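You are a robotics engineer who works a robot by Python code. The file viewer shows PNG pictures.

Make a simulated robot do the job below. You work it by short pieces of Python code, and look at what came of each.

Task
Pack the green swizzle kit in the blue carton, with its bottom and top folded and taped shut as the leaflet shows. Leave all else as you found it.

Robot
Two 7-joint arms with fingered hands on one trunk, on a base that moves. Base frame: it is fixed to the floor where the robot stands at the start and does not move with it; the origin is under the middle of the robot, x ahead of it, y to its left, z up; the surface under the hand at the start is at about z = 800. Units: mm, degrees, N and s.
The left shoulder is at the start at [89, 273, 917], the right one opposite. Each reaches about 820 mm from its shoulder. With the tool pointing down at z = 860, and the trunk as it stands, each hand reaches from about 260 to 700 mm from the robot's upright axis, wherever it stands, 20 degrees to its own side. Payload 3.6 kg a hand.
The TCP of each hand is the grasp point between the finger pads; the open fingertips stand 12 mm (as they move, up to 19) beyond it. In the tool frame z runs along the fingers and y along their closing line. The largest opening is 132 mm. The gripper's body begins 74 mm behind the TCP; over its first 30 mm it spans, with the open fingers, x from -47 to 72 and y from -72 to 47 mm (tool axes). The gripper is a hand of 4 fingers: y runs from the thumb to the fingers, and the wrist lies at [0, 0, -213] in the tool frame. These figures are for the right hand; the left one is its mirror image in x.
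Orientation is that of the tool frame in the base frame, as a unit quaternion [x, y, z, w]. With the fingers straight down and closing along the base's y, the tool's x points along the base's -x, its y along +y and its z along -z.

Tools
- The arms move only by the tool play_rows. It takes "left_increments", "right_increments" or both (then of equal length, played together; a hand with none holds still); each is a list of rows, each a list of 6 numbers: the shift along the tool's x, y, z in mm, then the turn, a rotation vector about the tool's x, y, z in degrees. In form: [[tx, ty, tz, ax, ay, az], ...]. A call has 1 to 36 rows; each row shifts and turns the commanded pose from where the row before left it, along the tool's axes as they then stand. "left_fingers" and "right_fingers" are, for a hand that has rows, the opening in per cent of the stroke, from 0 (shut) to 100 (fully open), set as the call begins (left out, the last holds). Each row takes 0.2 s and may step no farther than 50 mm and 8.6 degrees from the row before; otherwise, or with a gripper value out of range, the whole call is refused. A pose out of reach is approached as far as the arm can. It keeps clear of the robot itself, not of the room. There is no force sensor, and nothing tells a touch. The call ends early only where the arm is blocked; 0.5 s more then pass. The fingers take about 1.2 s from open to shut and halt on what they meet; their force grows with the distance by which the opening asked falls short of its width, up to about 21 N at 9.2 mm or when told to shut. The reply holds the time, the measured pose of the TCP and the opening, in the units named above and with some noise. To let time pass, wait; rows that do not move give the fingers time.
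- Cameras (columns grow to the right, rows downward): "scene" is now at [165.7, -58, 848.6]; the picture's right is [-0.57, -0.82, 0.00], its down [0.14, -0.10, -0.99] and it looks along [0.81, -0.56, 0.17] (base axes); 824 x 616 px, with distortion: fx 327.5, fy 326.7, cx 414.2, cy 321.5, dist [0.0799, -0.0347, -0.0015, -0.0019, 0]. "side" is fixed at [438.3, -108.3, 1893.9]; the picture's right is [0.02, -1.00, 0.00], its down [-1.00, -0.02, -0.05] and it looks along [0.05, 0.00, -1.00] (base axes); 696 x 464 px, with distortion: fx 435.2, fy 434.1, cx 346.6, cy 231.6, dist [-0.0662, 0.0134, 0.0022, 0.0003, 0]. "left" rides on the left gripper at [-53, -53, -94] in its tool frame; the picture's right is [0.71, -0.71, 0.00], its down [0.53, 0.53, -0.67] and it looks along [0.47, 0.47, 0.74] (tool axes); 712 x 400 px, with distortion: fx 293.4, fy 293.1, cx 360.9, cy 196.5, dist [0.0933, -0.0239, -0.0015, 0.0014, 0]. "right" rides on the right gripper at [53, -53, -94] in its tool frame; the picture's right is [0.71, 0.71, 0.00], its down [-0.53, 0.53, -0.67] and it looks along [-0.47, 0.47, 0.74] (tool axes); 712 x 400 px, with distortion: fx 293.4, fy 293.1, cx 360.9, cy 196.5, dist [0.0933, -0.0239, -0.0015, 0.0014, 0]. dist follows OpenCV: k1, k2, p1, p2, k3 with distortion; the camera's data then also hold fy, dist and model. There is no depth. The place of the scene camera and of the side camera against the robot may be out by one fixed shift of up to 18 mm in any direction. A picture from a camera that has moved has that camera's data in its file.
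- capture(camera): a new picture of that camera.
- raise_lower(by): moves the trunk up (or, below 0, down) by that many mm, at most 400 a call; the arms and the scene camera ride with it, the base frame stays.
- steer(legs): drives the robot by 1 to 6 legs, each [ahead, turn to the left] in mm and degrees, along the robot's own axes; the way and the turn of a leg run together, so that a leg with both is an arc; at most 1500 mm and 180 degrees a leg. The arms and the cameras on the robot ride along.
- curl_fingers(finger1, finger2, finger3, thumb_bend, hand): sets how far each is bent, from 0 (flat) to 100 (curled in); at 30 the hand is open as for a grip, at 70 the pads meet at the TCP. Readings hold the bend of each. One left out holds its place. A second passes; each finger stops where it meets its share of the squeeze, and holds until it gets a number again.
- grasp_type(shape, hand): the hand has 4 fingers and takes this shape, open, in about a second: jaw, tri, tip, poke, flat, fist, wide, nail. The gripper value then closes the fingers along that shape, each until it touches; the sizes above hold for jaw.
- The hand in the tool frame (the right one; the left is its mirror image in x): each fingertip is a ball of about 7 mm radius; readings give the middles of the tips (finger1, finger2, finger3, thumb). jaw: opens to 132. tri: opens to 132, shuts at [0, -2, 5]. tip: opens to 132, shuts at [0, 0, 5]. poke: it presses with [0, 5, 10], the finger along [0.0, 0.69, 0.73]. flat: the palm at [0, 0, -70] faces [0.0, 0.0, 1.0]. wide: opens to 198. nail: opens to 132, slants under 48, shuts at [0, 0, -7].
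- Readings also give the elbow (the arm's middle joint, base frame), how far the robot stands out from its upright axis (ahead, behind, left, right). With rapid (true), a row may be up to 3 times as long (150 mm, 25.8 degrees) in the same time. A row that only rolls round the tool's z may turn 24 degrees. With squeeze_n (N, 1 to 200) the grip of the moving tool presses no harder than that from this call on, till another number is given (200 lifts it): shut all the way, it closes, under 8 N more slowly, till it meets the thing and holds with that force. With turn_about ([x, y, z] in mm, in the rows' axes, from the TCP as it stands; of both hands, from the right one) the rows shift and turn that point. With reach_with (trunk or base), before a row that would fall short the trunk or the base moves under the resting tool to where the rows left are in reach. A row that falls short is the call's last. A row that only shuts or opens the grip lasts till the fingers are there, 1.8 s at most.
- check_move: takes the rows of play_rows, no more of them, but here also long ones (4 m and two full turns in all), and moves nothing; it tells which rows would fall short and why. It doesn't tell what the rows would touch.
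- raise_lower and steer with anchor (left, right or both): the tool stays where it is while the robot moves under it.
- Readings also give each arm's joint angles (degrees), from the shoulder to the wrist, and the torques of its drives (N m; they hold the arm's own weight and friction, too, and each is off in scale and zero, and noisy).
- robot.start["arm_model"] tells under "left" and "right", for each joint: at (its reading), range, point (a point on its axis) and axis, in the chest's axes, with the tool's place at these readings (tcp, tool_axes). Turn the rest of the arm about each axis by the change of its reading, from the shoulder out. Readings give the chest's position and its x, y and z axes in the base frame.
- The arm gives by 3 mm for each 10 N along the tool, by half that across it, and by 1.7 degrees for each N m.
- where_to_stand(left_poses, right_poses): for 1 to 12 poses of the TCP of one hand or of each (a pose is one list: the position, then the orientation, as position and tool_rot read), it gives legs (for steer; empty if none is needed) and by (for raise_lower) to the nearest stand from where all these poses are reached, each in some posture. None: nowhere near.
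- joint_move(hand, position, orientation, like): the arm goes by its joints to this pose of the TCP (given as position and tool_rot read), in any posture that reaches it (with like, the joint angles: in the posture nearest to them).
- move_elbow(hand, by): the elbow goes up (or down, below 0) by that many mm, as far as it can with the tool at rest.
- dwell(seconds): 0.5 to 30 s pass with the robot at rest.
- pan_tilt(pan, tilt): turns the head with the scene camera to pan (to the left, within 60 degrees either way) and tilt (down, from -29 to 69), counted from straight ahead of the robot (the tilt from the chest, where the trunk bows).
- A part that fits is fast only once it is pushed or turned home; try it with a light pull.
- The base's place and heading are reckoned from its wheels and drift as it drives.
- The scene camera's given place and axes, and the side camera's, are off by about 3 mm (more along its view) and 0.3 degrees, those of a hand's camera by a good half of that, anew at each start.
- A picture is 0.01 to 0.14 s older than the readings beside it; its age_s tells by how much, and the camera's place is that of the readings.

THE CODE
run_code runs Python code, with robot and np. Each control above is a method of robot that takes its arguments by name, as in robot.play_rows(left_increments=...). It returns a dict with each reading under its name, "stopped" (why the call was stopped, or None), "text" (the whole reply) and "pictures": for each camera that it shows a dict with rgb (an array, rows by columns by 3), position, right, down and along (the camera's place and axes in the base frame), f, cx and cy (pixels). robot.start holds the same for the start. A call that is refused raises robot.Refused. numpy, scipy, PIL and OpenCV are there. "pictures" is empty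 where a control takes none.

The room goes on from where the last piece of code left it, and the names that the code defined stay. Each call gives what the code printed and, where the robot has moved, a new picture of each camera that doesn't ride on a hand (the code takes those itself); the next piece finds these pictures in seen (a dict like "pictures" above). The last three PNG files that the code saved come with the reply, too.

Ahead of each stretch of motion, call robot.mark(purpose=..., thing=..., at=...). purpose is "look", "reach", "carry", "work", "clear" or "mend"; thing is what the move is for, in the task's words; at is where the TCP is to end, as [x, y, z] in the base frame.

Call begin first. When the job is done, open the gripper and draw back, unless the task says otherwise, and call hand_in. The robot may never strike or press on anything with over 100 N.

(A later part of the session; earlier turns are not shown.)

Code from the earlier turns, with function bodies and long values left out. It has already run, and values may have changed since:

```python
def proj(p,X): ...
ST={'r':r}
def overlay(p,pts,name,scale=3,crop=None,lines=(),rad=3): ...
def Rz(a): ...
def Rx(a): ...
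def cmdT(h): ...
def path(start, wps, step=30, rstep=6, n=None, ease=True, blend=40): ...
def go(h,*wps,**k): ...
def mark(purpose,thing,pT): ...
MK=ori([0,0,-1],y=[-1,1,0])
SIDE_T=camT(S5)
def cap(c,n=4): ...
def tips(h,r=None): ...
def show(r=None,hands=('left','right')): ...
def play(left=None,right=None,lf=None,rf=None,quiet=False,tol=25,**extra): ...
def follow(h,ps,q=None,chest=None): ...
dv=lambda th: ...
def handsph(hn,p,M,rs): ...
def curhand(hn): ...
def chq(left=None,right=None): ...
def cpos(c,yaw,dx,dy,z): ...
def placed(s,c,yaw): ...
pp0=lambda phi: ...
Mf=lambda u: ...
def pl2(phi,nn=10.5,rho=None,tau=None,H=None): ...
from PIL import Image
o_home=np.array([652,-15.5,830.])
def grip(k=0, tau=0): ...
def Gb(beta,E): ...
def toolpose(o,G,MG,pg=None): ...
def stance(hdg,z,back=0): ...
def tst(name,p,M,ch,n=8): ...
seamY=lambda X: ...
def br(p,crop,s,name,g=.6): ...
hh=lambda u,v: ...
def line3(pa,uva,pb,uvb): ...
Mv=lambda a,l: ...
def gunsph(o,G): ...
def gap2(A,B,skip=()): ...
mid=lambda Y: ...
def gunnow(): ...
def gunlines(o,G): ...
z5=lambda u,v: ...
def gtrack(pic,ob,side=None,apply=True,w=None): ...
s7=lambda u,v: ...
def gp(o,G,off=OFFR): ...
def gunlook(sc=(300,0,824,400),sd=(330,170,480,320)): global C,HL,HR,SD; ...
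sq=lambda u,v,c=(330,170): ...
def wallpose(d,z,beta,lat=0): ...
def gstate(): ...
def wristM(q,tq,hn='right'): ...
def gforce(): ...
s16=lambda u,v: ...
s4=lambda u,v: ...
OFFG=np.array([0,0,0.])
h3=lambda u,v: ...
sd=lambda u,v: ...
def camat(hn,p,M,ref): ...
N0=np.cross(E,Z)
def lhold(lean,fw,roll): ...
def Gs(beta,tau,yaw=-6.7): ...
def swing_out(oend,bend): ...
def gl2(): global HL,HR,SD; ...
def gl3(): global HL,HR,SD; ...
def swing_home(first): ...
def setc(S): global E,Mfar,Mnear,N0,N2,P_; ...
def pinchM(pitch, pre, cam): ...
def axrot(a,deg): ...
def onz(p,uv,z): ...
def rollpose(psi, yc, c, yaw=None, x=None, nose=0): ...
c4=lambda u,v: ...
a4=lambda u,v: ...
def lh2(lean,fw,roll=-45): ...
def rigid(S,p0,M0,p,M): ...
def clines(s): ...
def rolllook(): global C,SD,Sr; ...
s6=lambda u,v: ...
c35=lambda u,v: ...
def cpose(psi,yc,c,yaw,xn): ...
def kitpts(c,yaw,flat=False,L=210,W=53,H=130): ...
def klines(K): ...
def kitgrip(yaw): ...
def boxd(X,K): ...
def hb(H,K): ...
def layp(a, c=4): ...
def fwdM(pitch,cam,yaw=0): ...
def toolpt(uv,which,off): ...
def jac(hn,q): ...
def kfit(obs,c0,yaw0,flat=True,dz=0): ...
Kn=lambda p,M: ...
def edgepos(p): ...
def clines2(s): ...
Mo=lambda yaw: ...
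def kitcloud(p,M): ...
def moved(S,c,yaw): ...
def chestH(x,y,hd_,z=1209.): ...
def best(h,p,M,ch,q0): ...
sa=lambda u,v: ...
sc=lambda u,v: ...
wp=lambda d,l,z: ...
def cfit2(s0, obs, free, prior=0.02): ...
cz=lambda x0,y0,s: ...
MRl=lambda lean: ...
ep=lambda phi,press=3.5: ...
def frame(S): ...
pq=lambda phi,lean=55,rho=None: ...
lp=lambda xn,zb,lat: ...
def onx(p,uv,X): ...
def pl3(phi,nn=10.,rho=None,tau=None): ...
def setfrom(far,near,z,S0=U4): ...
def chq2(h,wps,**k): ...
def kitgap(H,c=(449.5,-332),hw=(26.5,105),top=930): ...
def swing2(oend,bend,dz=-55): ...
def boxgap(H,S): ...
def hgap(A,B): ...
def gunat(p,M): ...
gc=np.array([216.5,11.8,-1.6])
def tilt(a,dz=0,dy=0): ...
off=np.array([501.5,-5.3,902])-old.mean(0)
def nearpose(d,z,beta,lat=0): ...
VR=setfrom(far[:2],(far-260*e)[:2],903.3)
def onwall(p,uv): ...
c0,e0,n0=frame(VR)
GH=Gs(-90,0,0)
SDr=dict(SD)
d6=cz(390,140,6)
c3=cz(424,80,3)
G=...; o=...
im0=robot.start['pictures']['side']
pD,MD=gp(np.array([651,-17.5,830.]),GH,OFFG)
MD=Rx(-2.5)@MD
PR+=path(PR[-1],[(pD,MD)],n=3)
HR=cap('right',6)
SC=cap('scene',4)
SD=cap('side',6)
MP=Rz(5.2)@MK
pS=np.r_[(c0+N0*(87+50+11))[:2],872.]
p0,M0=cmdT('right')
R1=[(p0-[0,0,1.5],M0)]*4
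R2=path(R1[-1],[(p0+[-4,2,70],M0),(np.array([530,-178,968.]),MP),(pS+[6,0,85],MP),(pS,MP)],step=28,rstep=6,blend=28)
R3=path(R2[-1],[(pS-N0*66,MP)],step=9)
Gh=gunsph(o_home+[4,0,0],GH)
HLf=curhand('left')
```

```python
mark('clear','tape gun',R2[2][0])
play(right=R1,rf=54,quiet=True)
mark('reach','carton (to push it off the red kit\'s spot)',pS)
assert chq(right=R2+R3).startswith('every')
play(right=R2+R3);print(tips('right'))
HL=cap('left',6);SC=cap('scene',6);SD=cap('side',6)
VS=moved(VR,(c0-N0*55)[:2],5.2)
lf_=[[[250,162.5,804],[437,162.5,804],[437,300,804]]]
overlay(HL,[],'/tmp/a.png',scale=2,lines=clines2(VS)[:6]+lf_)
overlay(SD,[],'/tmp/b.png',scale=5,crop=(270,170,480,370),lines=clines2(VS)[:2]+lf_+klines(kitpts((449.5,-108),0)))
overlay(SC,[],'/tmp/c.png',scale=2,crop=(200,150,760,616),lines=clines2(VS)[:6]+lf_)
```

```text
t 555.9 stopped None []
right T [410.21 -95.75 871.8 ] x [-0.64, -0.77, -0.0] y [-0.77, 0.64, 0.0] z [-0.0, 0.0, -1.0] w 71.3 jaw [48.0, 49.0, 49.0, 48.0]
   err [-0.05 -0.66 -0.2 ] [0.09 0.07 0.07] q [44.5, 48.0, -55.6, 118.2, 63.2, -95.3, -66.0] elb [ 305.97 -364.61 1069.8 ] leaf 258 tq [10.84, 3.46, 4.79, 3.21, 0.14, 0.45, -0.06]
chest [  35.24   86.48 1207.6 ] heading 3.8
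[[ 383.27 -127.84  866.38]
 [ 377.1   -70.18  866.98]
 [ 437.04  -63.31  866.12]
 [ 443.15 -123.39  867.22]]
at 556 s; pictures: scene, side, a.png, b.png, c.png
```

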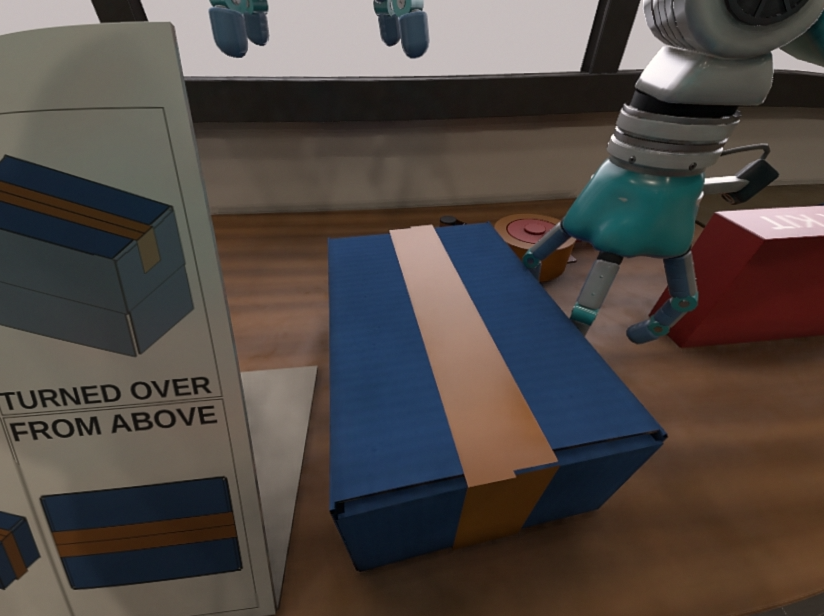

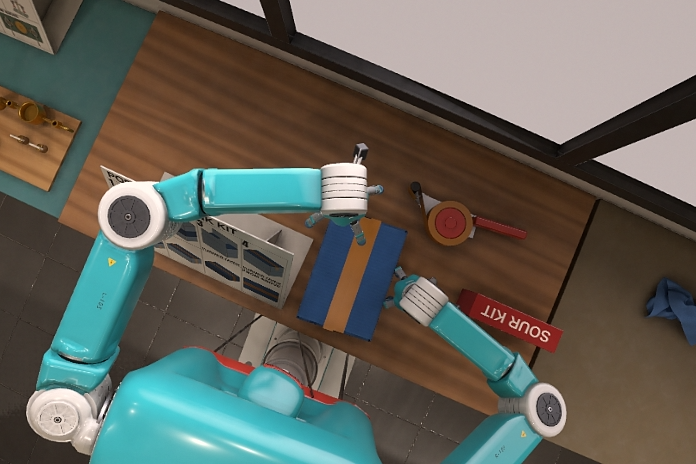

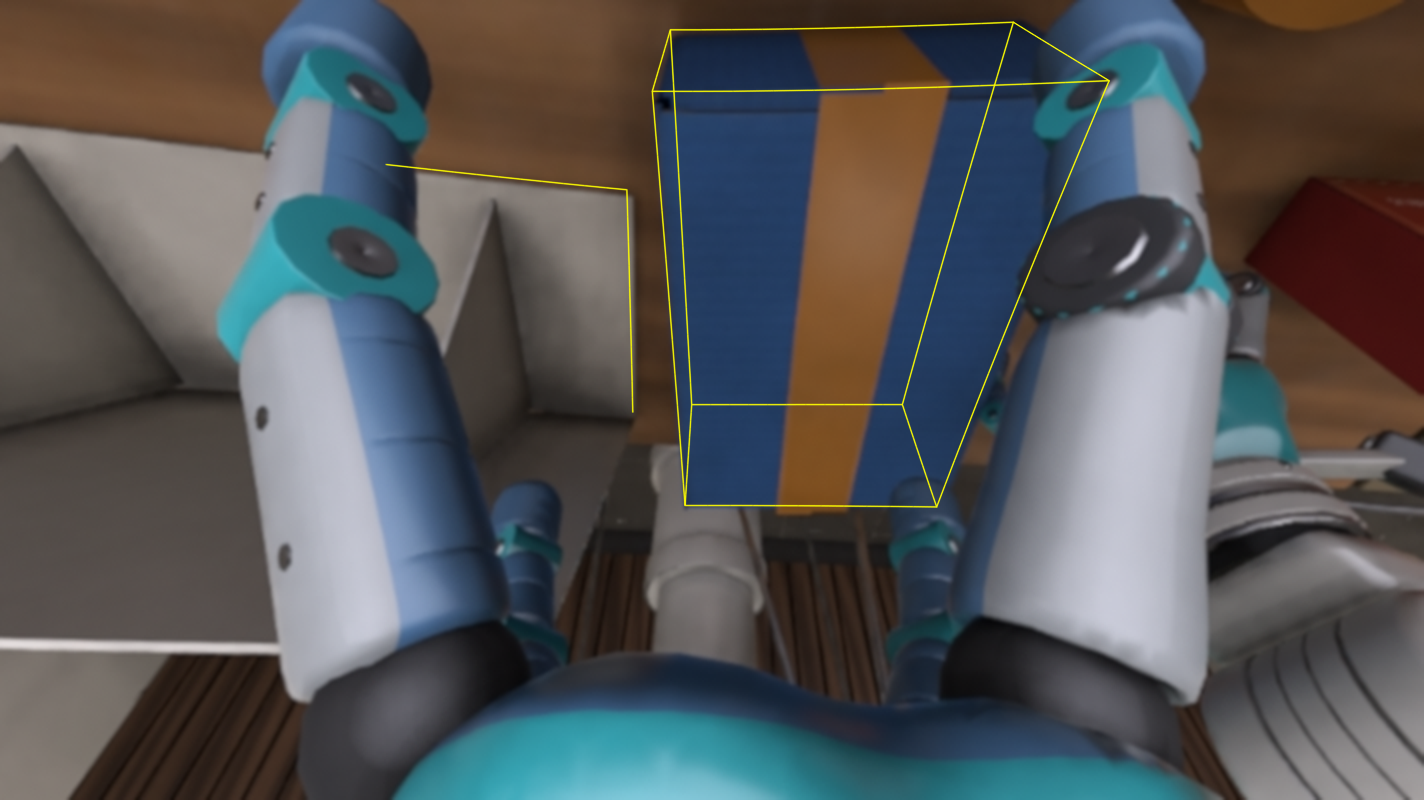

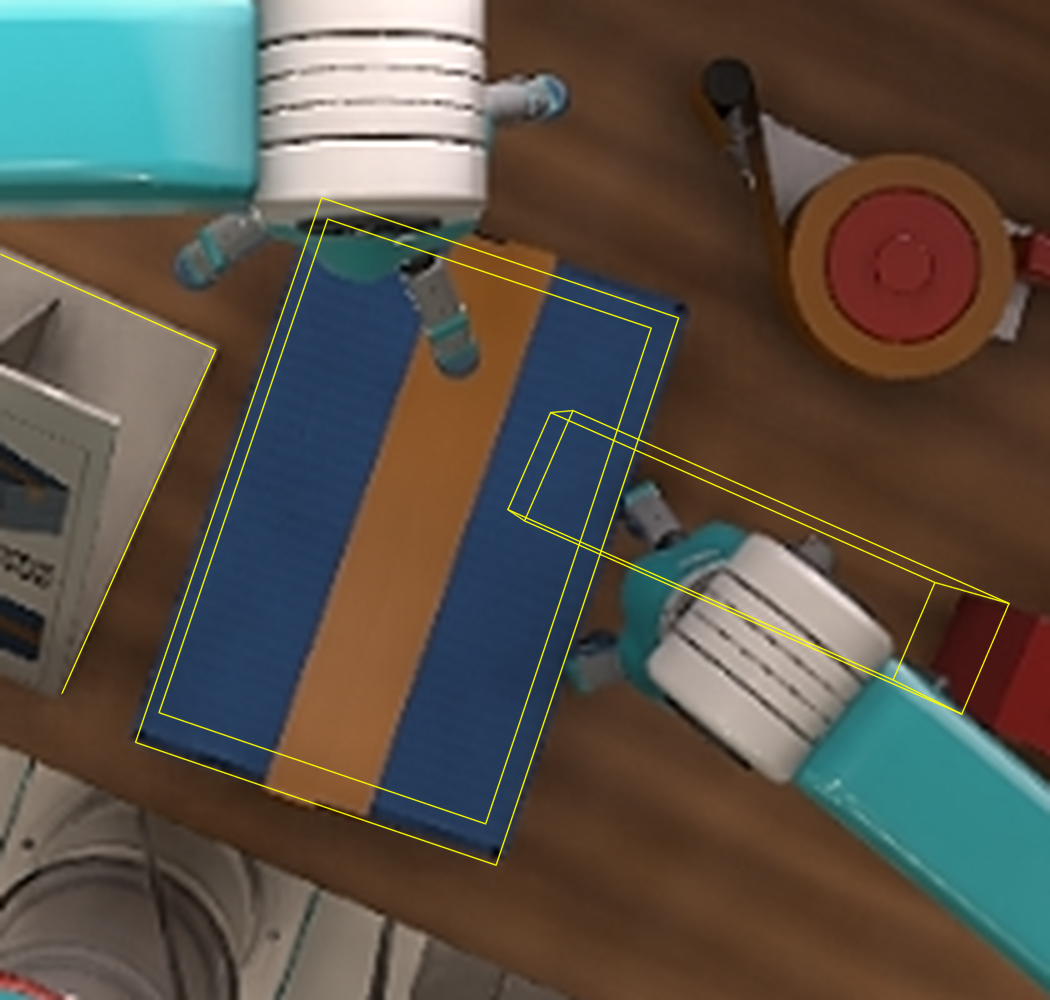

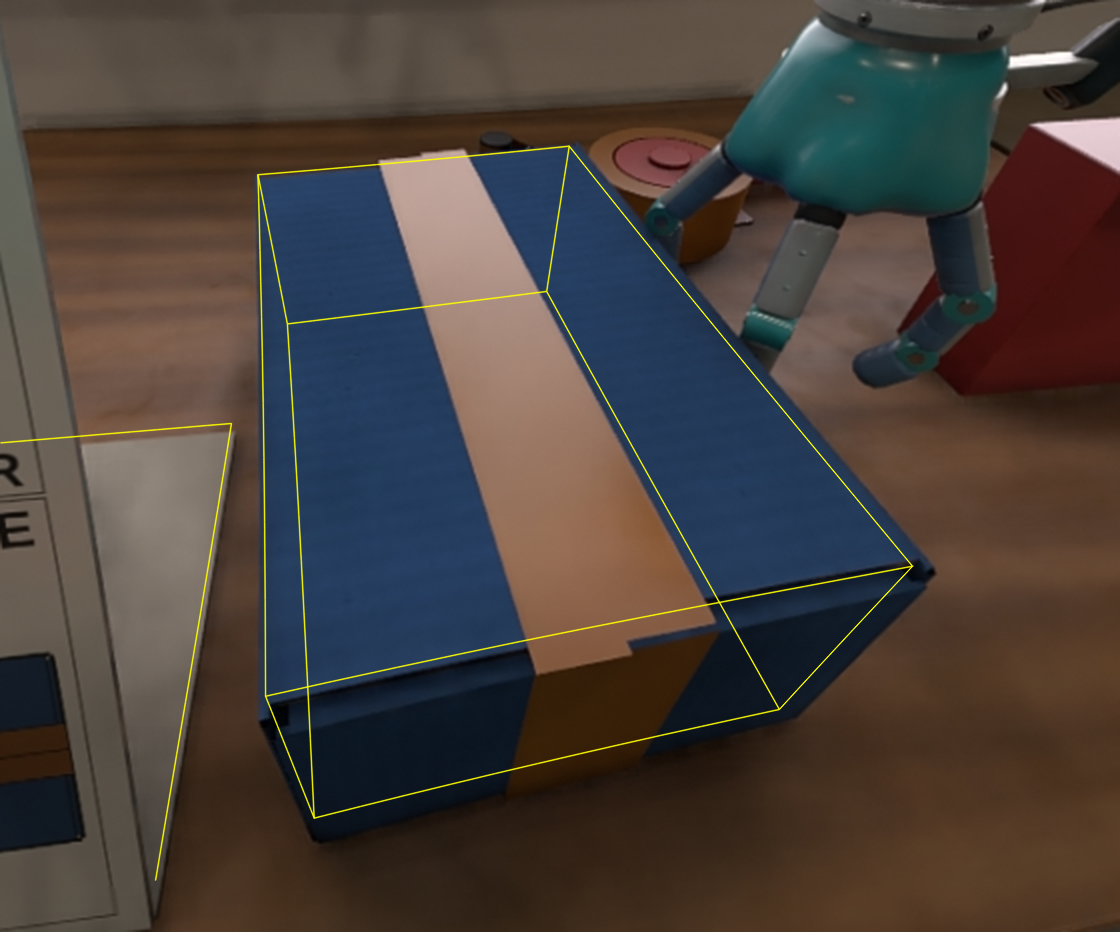

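```python
SDr=dict(SD);SDr['position']=np.array(SD['position'])+off
K=kitpts((446,-334),0)
overlay(SDr,[],'/tmp/a.png',scale=7,crop=(440,275,580,365),lines=klines(K))
overlay(SC,[],'/tmp/b.png',scale=5,crop=(630,190,824,360),lines=klines(K))
kc=np.array([446.5,-333.5,905.])
R4=go('right',(cmdT('right')[0]-N0*20,MP),n=4)
pe=R4[-1][0]
R5=path(R4[-1],[(pe+N0*14+[0,0,12],MP),(pe+N0*30+[5,0,95],MP),(kc+[0,50,72],MK),(kc+[0,0,62],MK)],step=30,blend=22)
print(len(R5),chq(right=R4+R5+path(R5[-1],[(kc,MK)],n=5)))
VS=moved(VR,(c0-N0*75)[:2],5.2);HLf=curhand('left')
for (p,M),a in zip(R5,follow('right',R5)):
    H=handsph('right',p,M,66);print(p.round(),kitgap(H),boxgap(handsph('right',p,M,43),VS),boxgap(H,VS),hgap(H,HLf)[0],a[0].round())
```

```text
13 every row is in reach
[409. -84. 880.] (58, 'cam') (10, 'f2.3') (-1, 'f2.2') 86 [ 46.  46. -56. 118.  63. -97. -65.]
[411. -92. 902.] (69, 'cam') (23, 'f2.2') (10, 'f2.1') 98 [ 47.  48. -54. 120.  67. -98. -64.]
[413. -98. 930.] (75, 'f4.2') (39, 'f2.0') (25, 'f2.0') 111 [  49.   50.  -51.  121.   71. -101.  -64.]
[ 416. -106.  956.] (73, 'f4.0') (60, 'f2.0') (49, 'f2.0') 109 [  51.   52.  -48.  122.   75. -103.  -64.]
[ 420. -126.  968.] (59, 'f4.0') (83, 'f2.0') (71, 'f2.0') 123 [  51.   55.  -46.  123.   77. -103.  -66.]
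[ 425. -154.  970.] (37, 'f4.0') (107, 'f2.0') (93, 'f2.0') 150 [  48.   60.  -44.  123.   78. -101.  -70.]
[ 429. -183.  971.] (28, 'f4.0') (133, 'f2.0') (118, 'f2.0') 178 [  46.   64.  -41.  122.   80. -100.  -74.]
[ 434. -212.  973.] (30, 'f4.0') (160, 'f2.1') (144, 'f2.0') 206 [ 44.  69. -39. 120.  81. -98. -78.]
[ 439. -240.  975.] (33, 'f4.0') (187, 'f2.1') (171, 'f2.0') 235 [ 41.  73. -38. 119.  82. -96. -82.]
[ 444. -269.  976.] (35, 'f4.0') (213, 'f2.2') (198, 'f2.0') 264 [ 39.  76. -36. 116.  83. -94. -87.]
[ 446. -298.  974.] (34, 'f3.0') (240, 'f2.2') (225, 'f2.0') 293 [ 36.  79. -34. 114.  85. -92. -92.]
[ 446. -322.  969.] (30, 'f3.0') (261, 'f2.2') (247, 'f2.1') 317 [ 34.  82. -34. 112.  85. -89. -96.]
[ 446. -334.  967.] (28, 'f3.0') (272, 'f2.2') (257, 'f2.1') 329 [ 32.  83. -33. 110.  86. -88. -98.]
at 556 s; pictures: scene, side, a.png, b.png
```

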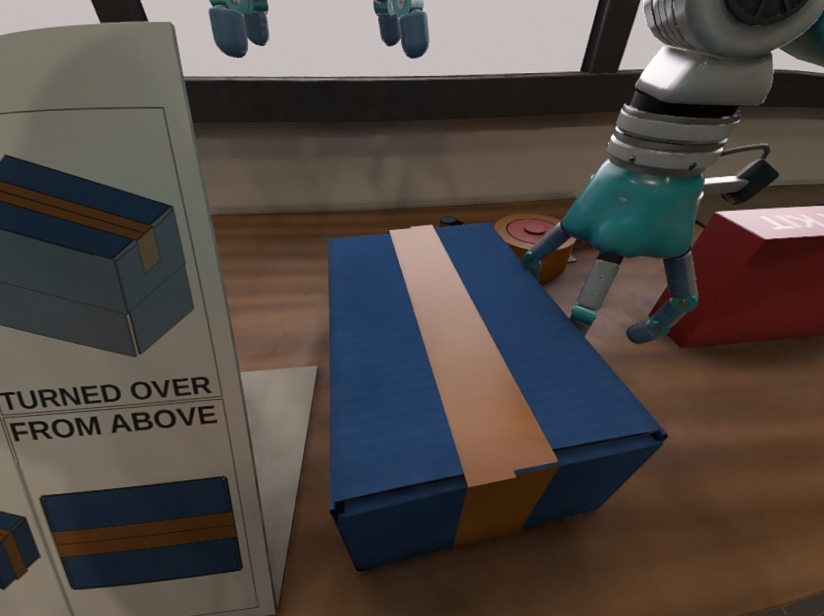

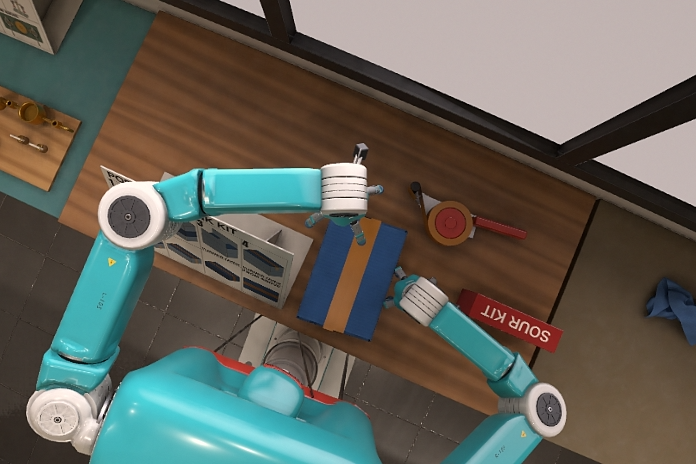

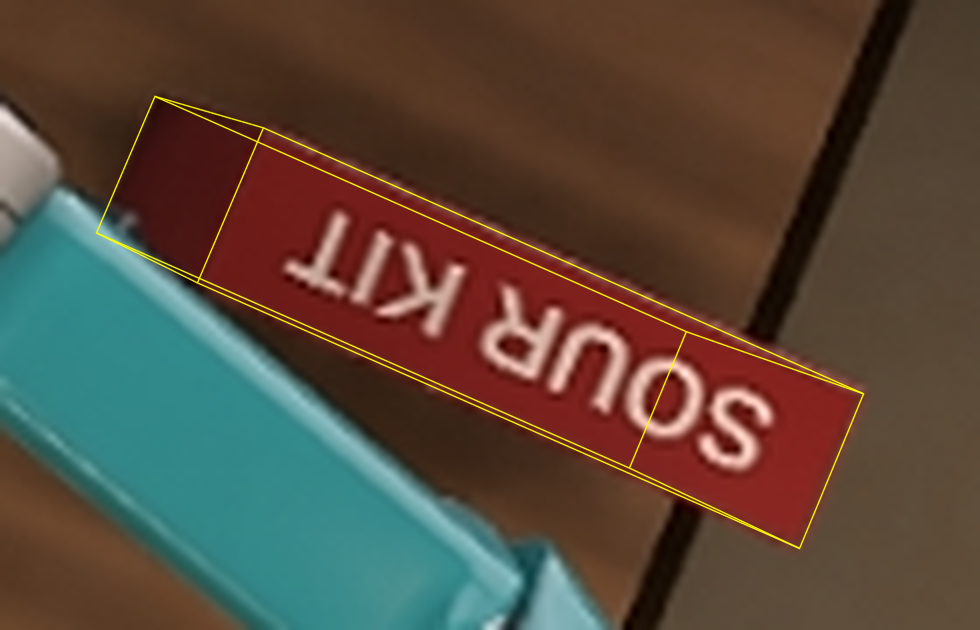

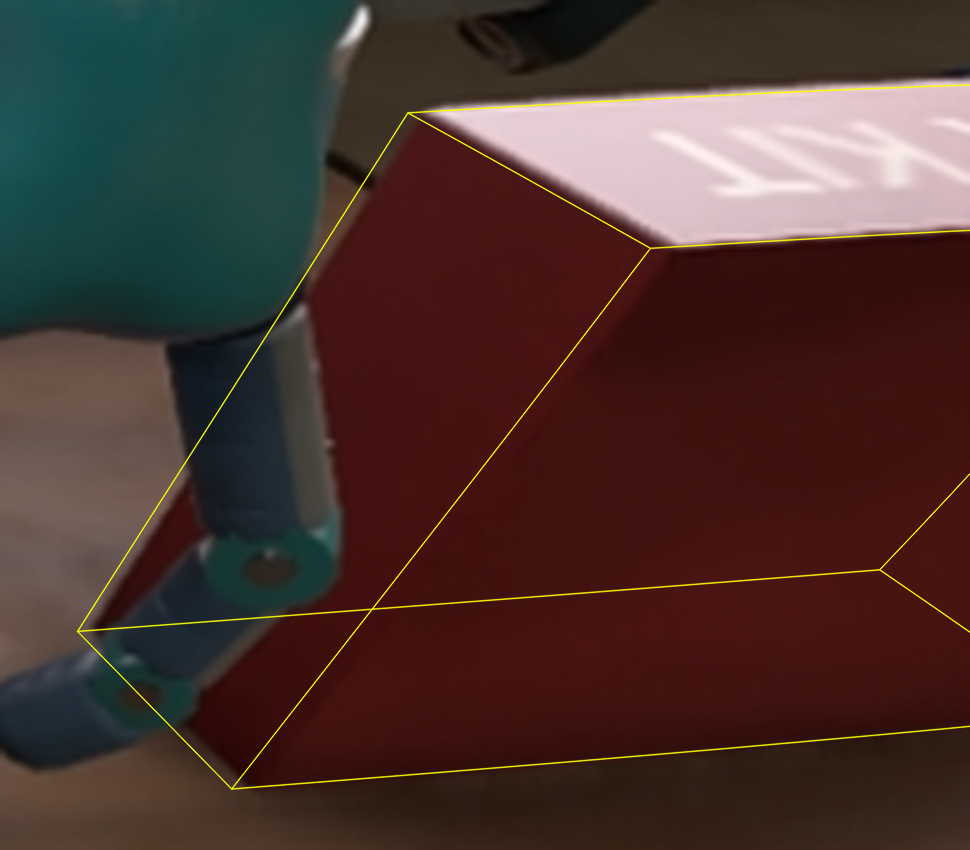

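```python
kc=np.array([446.5,-335,905.])
mark('carry','carton off the red kit\'s spot',pe)
assert chq(right=R4).startswith('every')
play(right=R4,quiet=True)
R5=go('right',(pe+N0*24+[0,0,14],MP),(pe+N0*40+[5,0,92],MP),(kc+[0,30,68],MK),(kc+[0,0,52],MK),(kc,MK),step=28,blend=18)
VS=moved(VR,(c0-N0*75)[:2],5.2)
print([(kitgap(handsph('right',p,M,68),c=(446.5,-335))[0],boxgap(handsph('right',p,M,68),VS)[0]) for p,M in R5])
assert chq(right=R5).startswith('every') and min(kitgap(handsph('right',p,M,68),c=(446.5,-335))[0] for p,M in R5)>7
mark('reach','red kit (to put it back)',kc)
play(right=R5,rf=92);print(tips('right'))
HL=cap('left',6);SC=cap('scene',6);SD=cap('side',6);HR=cap('right',6)
overlay(HR,[],'/tmp/a.png',scale=2,lines=klines(kitpts(kc[:2],0)))
overlay(SD,[],'/tmp/b.png',scale=5,crop=(270,170,480,370),lines=clines2(VS)[:2]+lf_+klines(kitpts((449.5,-108),0)))
overlay(HL,[],'/tmp/c.png',scale=2,lines=clines2(VS)[:6]+lf_)
```

```text
[(58, -2), (59, 13), (69, 25), (67, 42), (61, 63), (41, 84), (26, 106), (25, 130), (27, 154), (30, 179), (32, 204), (33, 228), (24, 247), (13, 251), (13, 248), (12, 247)]
t 560.8 stopped None []
right T [ 445.88 -334.71  906.  ] x [-0.7, -0.71, 0.0] y [-0.71, 0.7, 0.0] z [-0.0, -0.0, -1.0] w 121.3 jaw [33.0, 33.0, 33.0, 34.0]
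   err [-0.62  0.29  1.  ] [-0.03  0.25  0.23] q [31.4, 80.8, -42.1, 108.0, 80.4, -80.0, -98.6] elb [ 202.03 -478.77 1178.9 ] leaf 495 tq [7.38, 10.02, 5.59, 0.9, -0.13, 0.1, -0.01]
chest [  35.29   86.61 1210.3 ] heading 3.8
[[ 399.24 -381.85  901.14]
 [ 397.45 -287.67  901.29]
 [ 492.48 -287.29  900.36]
 [ 493.29 -381.76  901.32]]
at 561 s; pictures: scene, side, a.png, b.png, c.png
```

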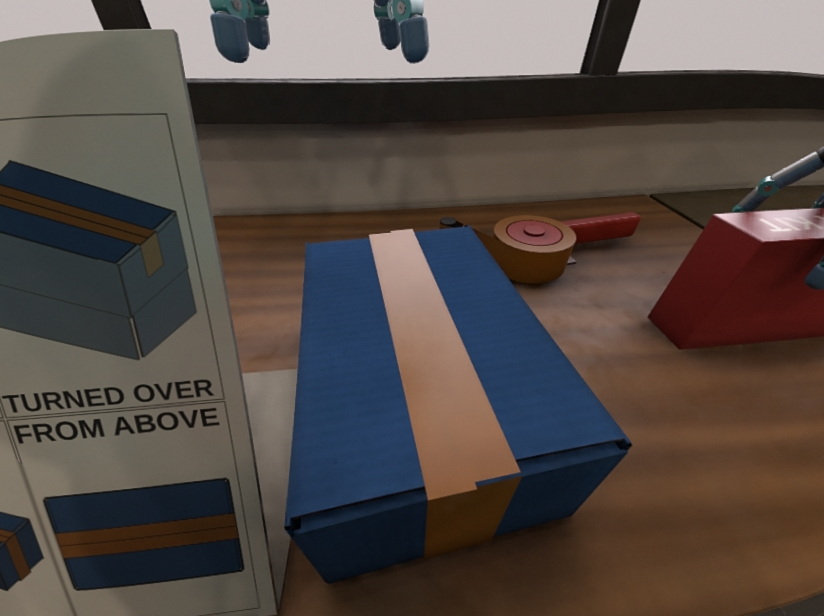

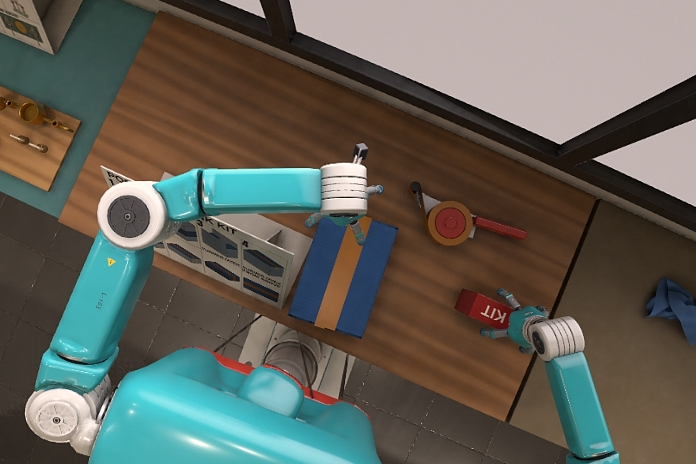

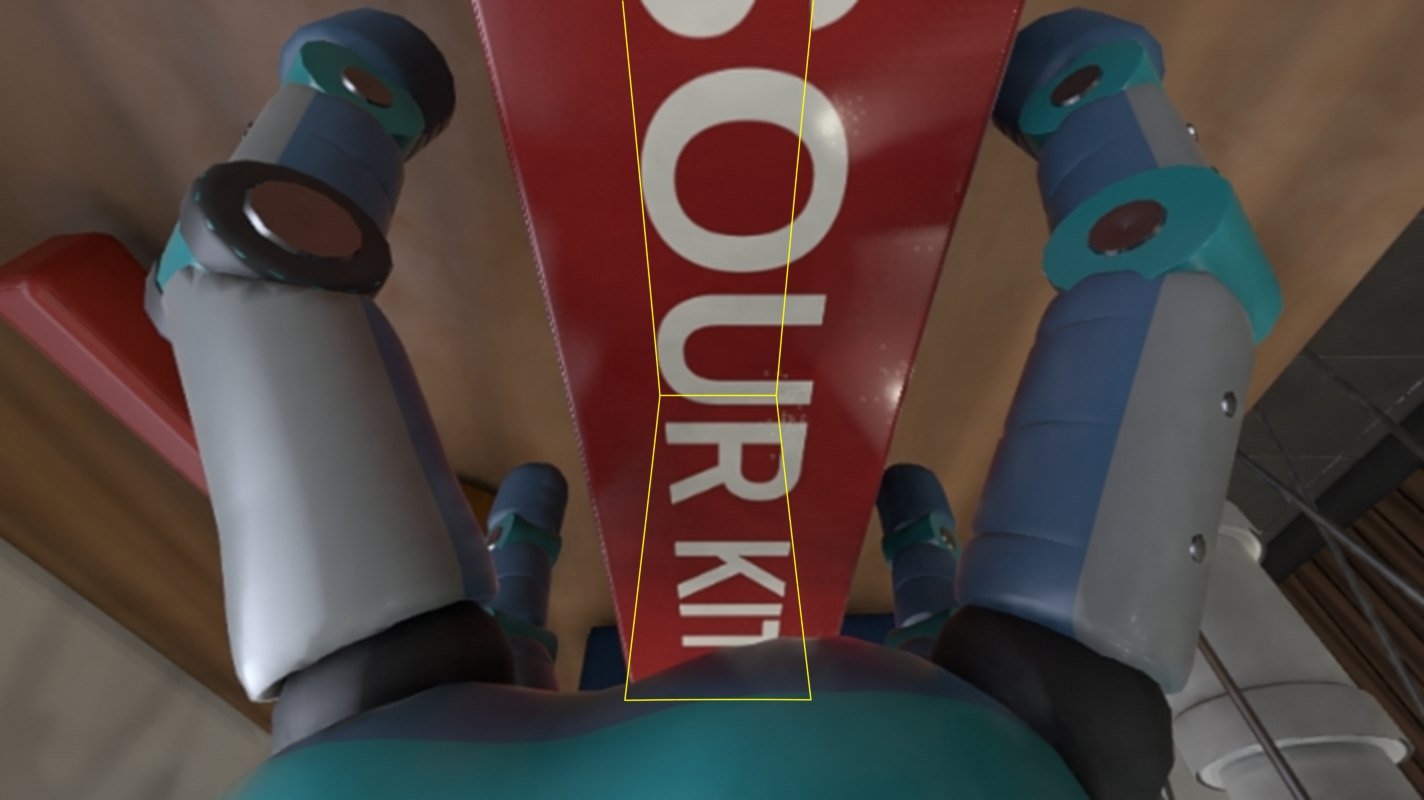

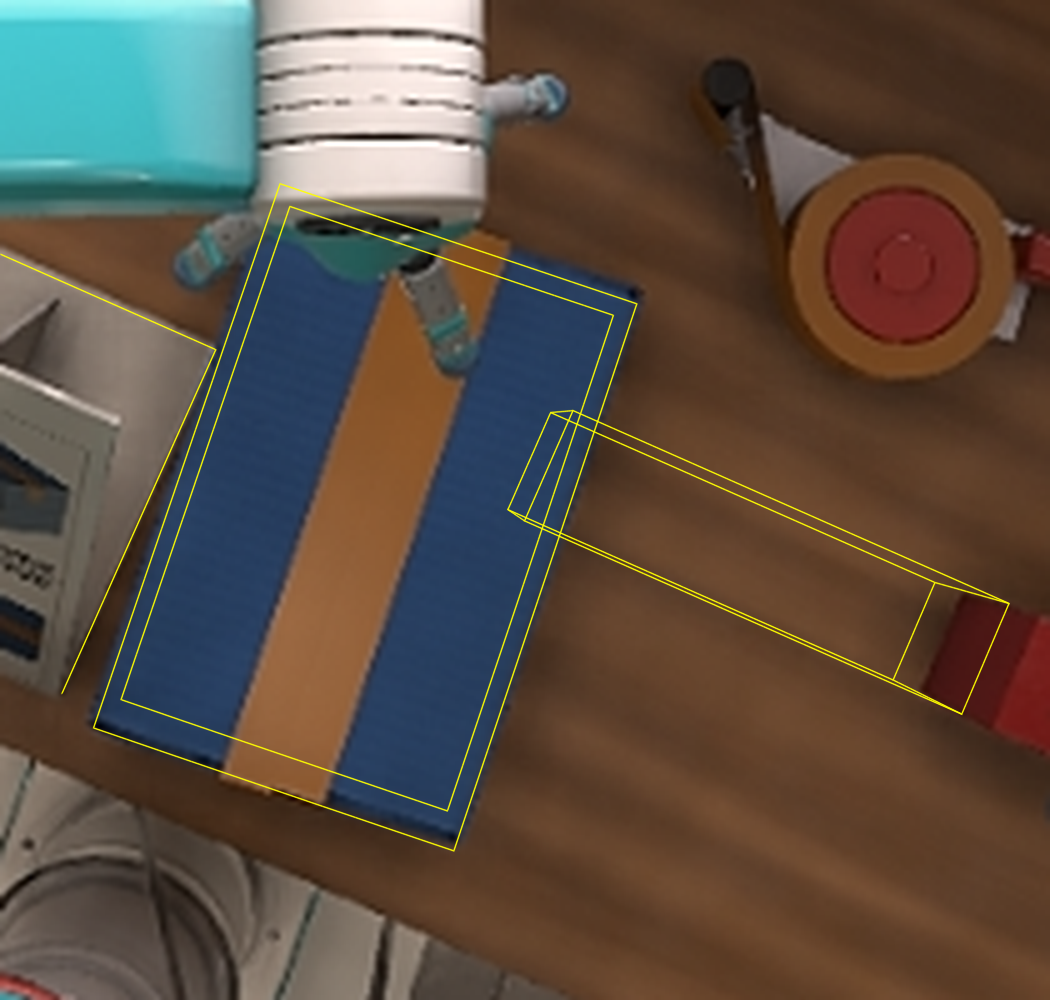

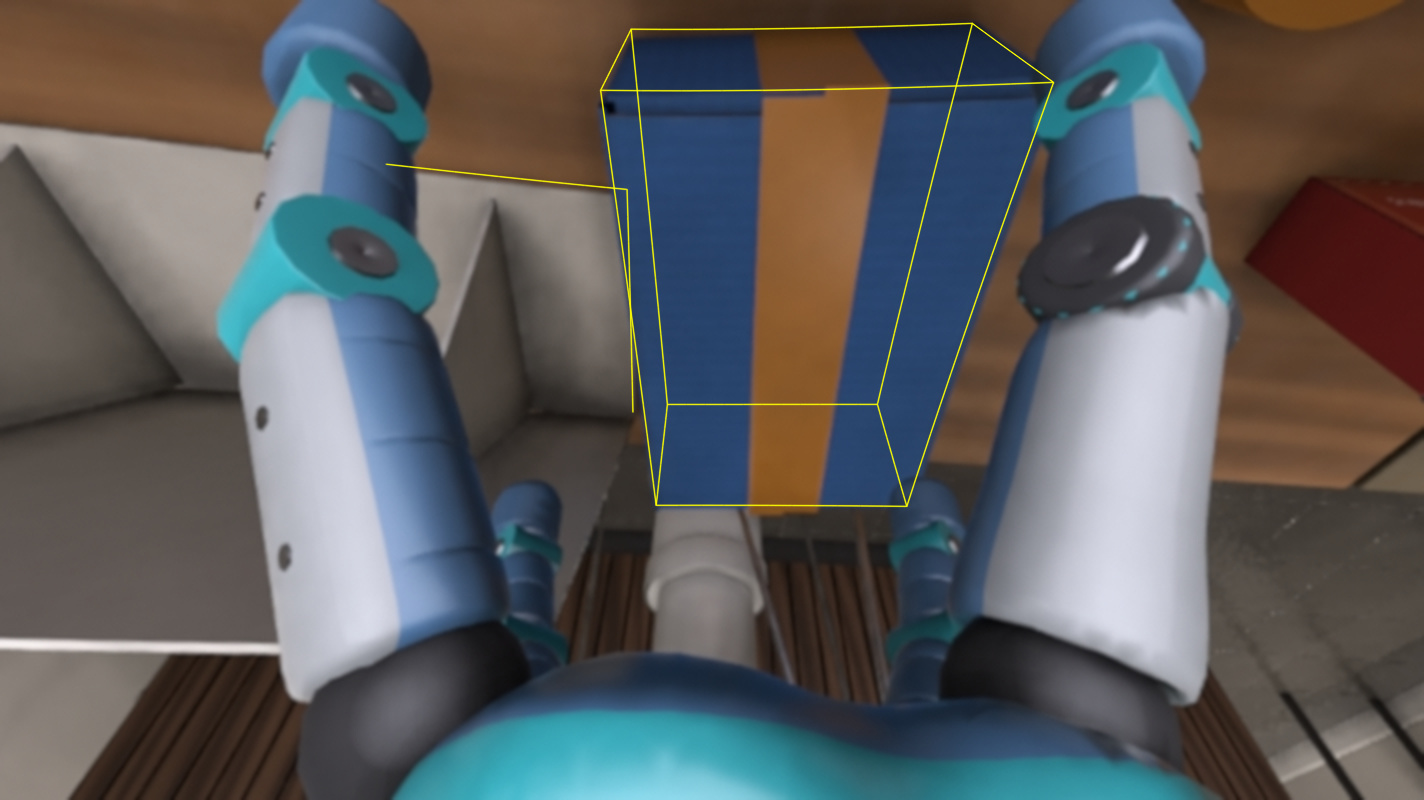

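```python
kg=kc+[-2.8,0,-3]
G1=go('right',(kg,MK),n=2)+[(kg,MK)]*4
assert chq(right=G1).startswith('every')
mark('reach','red kit (to put it back)',kg)
play(right=G1,rf=0);print(tips('right'))
w=ST['r']['right_width']
ke=kg+[1,198,0]
C1=go('right',(kg+[0,2,24],MK),(ke+[0,-12,24],MK),(ke+[0,0,8],MK),step=18,blend=12);C1+=path(C1[-1],[(ke+[0,0,-1],MK)],n=3)
print(w,chq(right=C1))
assert 70<w<95 and chq(right=C1).startswith('every')
mark('carry','red kit back to its place',ke)
play(right=C1);print(tips('right'))
SC=cap('scene',6);SD=cap('side',6);HL=cap('left',6)
overlay(SD,[],'/tmp/b.png',scale=5,crop=(320,200,520,370),lines=klines(kitpts((449.5,-108),0)))
overlay(SC,[],'/tmp/a.png',scale=2.5,crop=(420,130,824,480),lines=klines(kitpts(ke[:2],0)))
br(HL,(356,0,712,300),3,'/tmp/c.png')
```

```text
t 563.1 stopped None []
right T [ 443.53 -334.32  902.7 ] x [-0.7, -0.71, 0.0] y [-0.71, 0.7, 0.0] z [-0.0, -0.0, -1.0] w 80.9 jaw [45.0, 45.0, 45.0, 46.0]
   err [-0.17  0.68  0.7 ] [-0.03  0.25  0.23] q [31.0, 80.7, -42.2, 108.2, 80.0, -79.6, -98.4] elb [ 196.46 -481.74 1173.8 ] leaf 495 tq [8.59, 9.97, 5.82, 0.72, -0.14, 0.2, -0.07]
chest [  35.11   86.53 1210.3 ] heading 3.8
[[ 409.91 -368.33  897.87]
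 [ 409.42 -300.52  896.63]
 [ 477.73 -300.53  896.83]
 [ 476.09 -366.36  897.48]]
80.9 every row is in reach
t 567.2 stopped None []
right T [ 445.45 -136.79  903.  ] x [-0.7, -0.71, 0.0] y [-0.71, 0.7, 0.0] z [-0.0, -0.0, -1.0] w 73.4 jaw [47.0, 48.0, 48.0, 48.0]
   err [0.75 0.21 2.  ] [-0.03  0.25  0.23] q [46.9, 54.2, -52.0, 114.2, 69.5, -94.5, -69.0] elb [ 303.4  -389.74 1105.5 ] leaf 302 tq [13.31, 5.89, 6.69, 2.03, -0.13, 0.0, -0.07]
chest [  35.65   86.55 1210.3 ] heading 3.8
[[ 414.02 -168.18  898.06]
 [ 413.91 -106.23  897.82]
 [ 476.77 -104.21  898.54]
 [ 475.39 -167.36  898.09]]
at 567 s; pictures: scene, side, b.png, a.png, c.png
```

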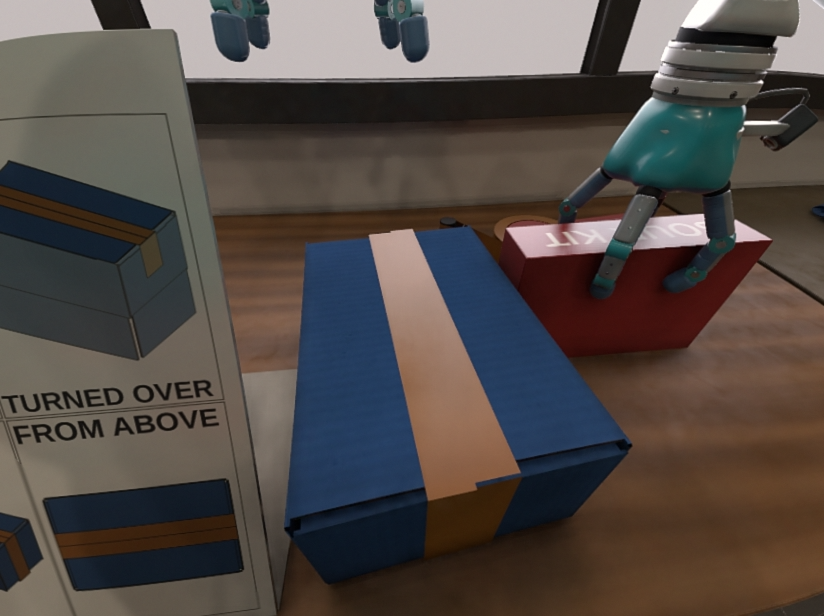

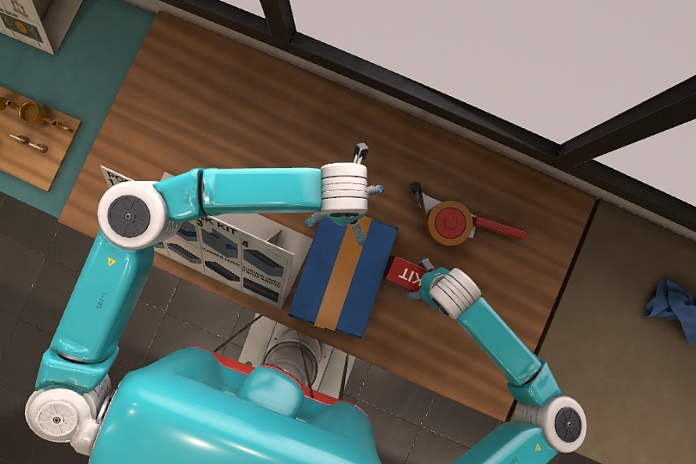

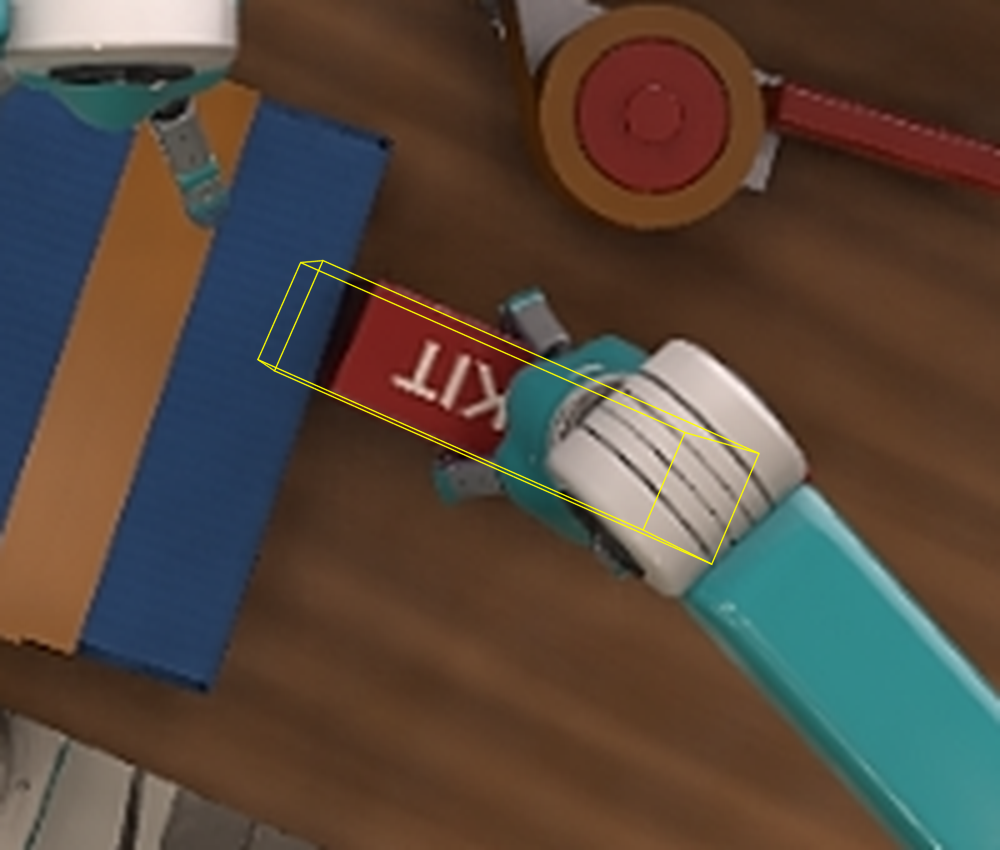

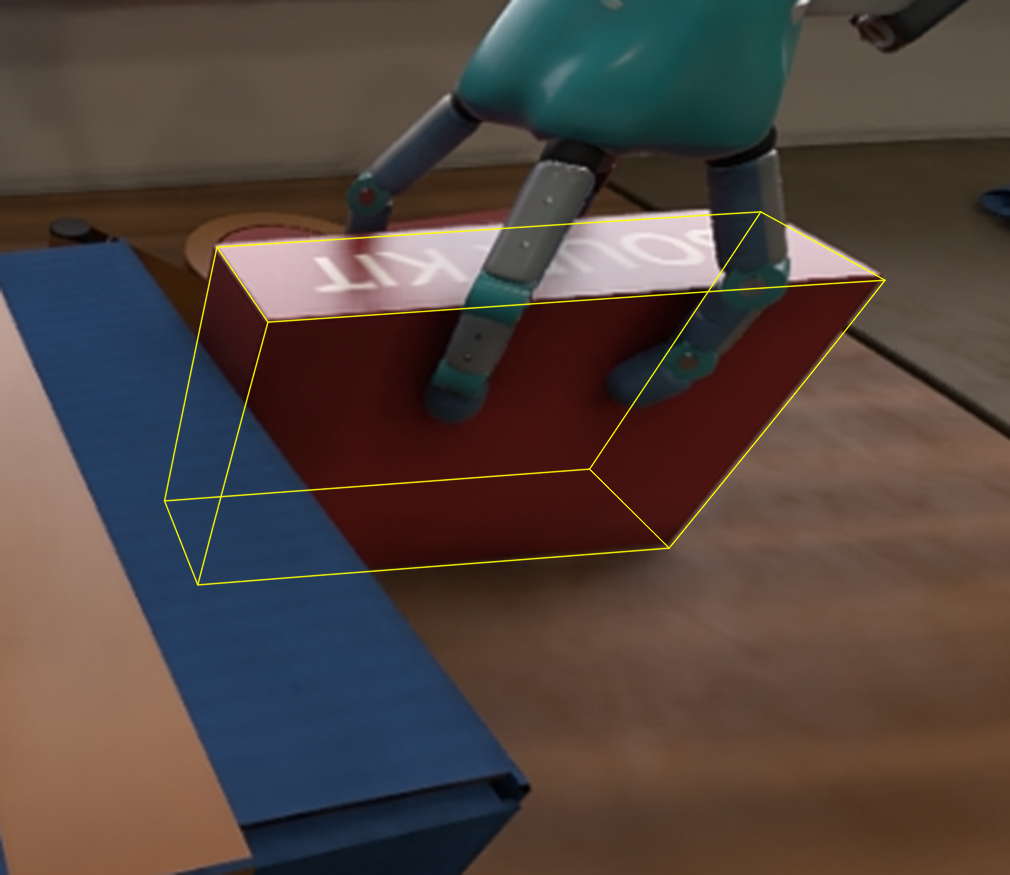

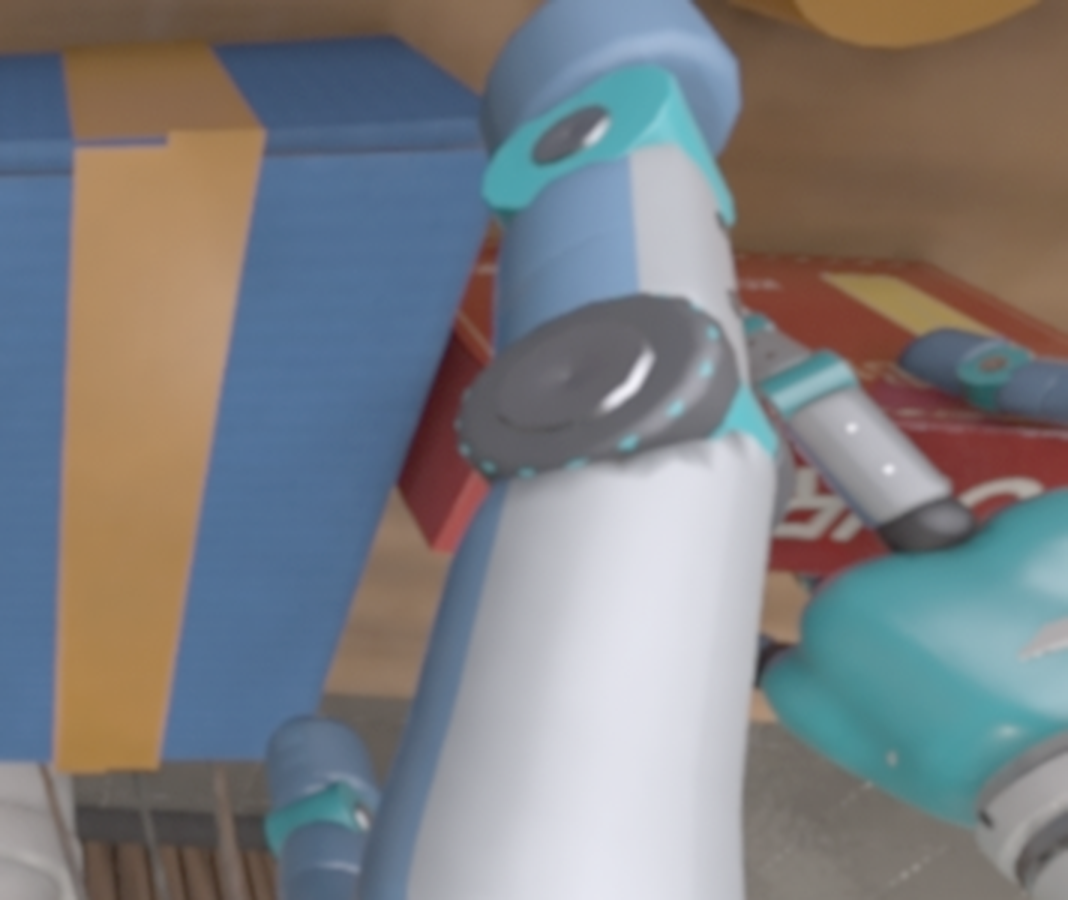

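```python
p0,M0=cmdT('right');p0=p0+[0,0,2]
R6=[(p0,M0)]*3+path((p0,M0),[(p0+[0,0,65],M0),(p0+[-25,-110,150],M0)],step=28,blend=22)
assert chq(right=R6).startswith('every')
mark('clear','red kit',R6[-1][0])
play(right=R6,rf=100);show(hands=['left'])
SC=cap('scene',8);SD=cap('side',8);HL=cap('left',6);HR=cap('right',6)
a=np.array(Image.fromarray(robot.start['pictures']['side']['rgb']));b=SD['rgb']
Image.fromarray(np.vstack([a,b])).resize((1044,1392),Image.LANCZOS).save('/tmp/a.png')
overlay(SD,[[652,-15.5,857],[602,-126.5,856]],'/tmp/b.png',scale=4,crop=(270,160,560,380),lines=klines(kitpts((449.5,-108),0))+gunlines(o_home,GH)+lf_)
br(HR,(0,0,712,400),2,'/tmp/c.png')
```

```text
t 570.0 stopped None []
right T [ 419.31 -244.73 1053.2 ] x [-0.7, -0.71, 0.0] y [-0.71, 0.7, 0.0] z [-0.0, 0.0, -1.0] w 131.6 jaw [30.0, 30.0, 30.0, 30.0]
   err [-0.39  2.27  0.2 ] [0.03 0.16 0.34] q [47.9, 79.6, -33.0, 122.6, 94.5, -101.0, -78.6] elb [ 238.97 -464.41 1210.6 ] leaf 412 tq [9.07, 8.4, 5.53, -0.26, 0.02, -0.04, -0.09]
chest [  35.2    86.57 1210.3 ] heading 3.8
t 570.0 stopped None []
left T [ 514.06  109.45 1058.6 ] x [-0.64, -0.76, -0.0] y [-0.76, 0.64, 0.0] z [0.0, 0.0, -1.0] w 131.7 jaw [30.0, 30.0, 30.0, 30.0]
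   err [-0.94 -0.55 -1.4 ] [ 0.16 -0.02 -0.09] q [98.9, 20.3, -78.2, 69.9, -80.2, 88.4, 25.2] elb [ 366.37  358.14 1277.6 ] leaf 144 tq [14.48, 4.91, 4.8, -1.09, -0.04, 0.02, 0.04]
chest [  35.2    86.57 1210.3 ] heading 3.8
at 570 s; pictures: scene, side, a.png, b.png, c.png
```

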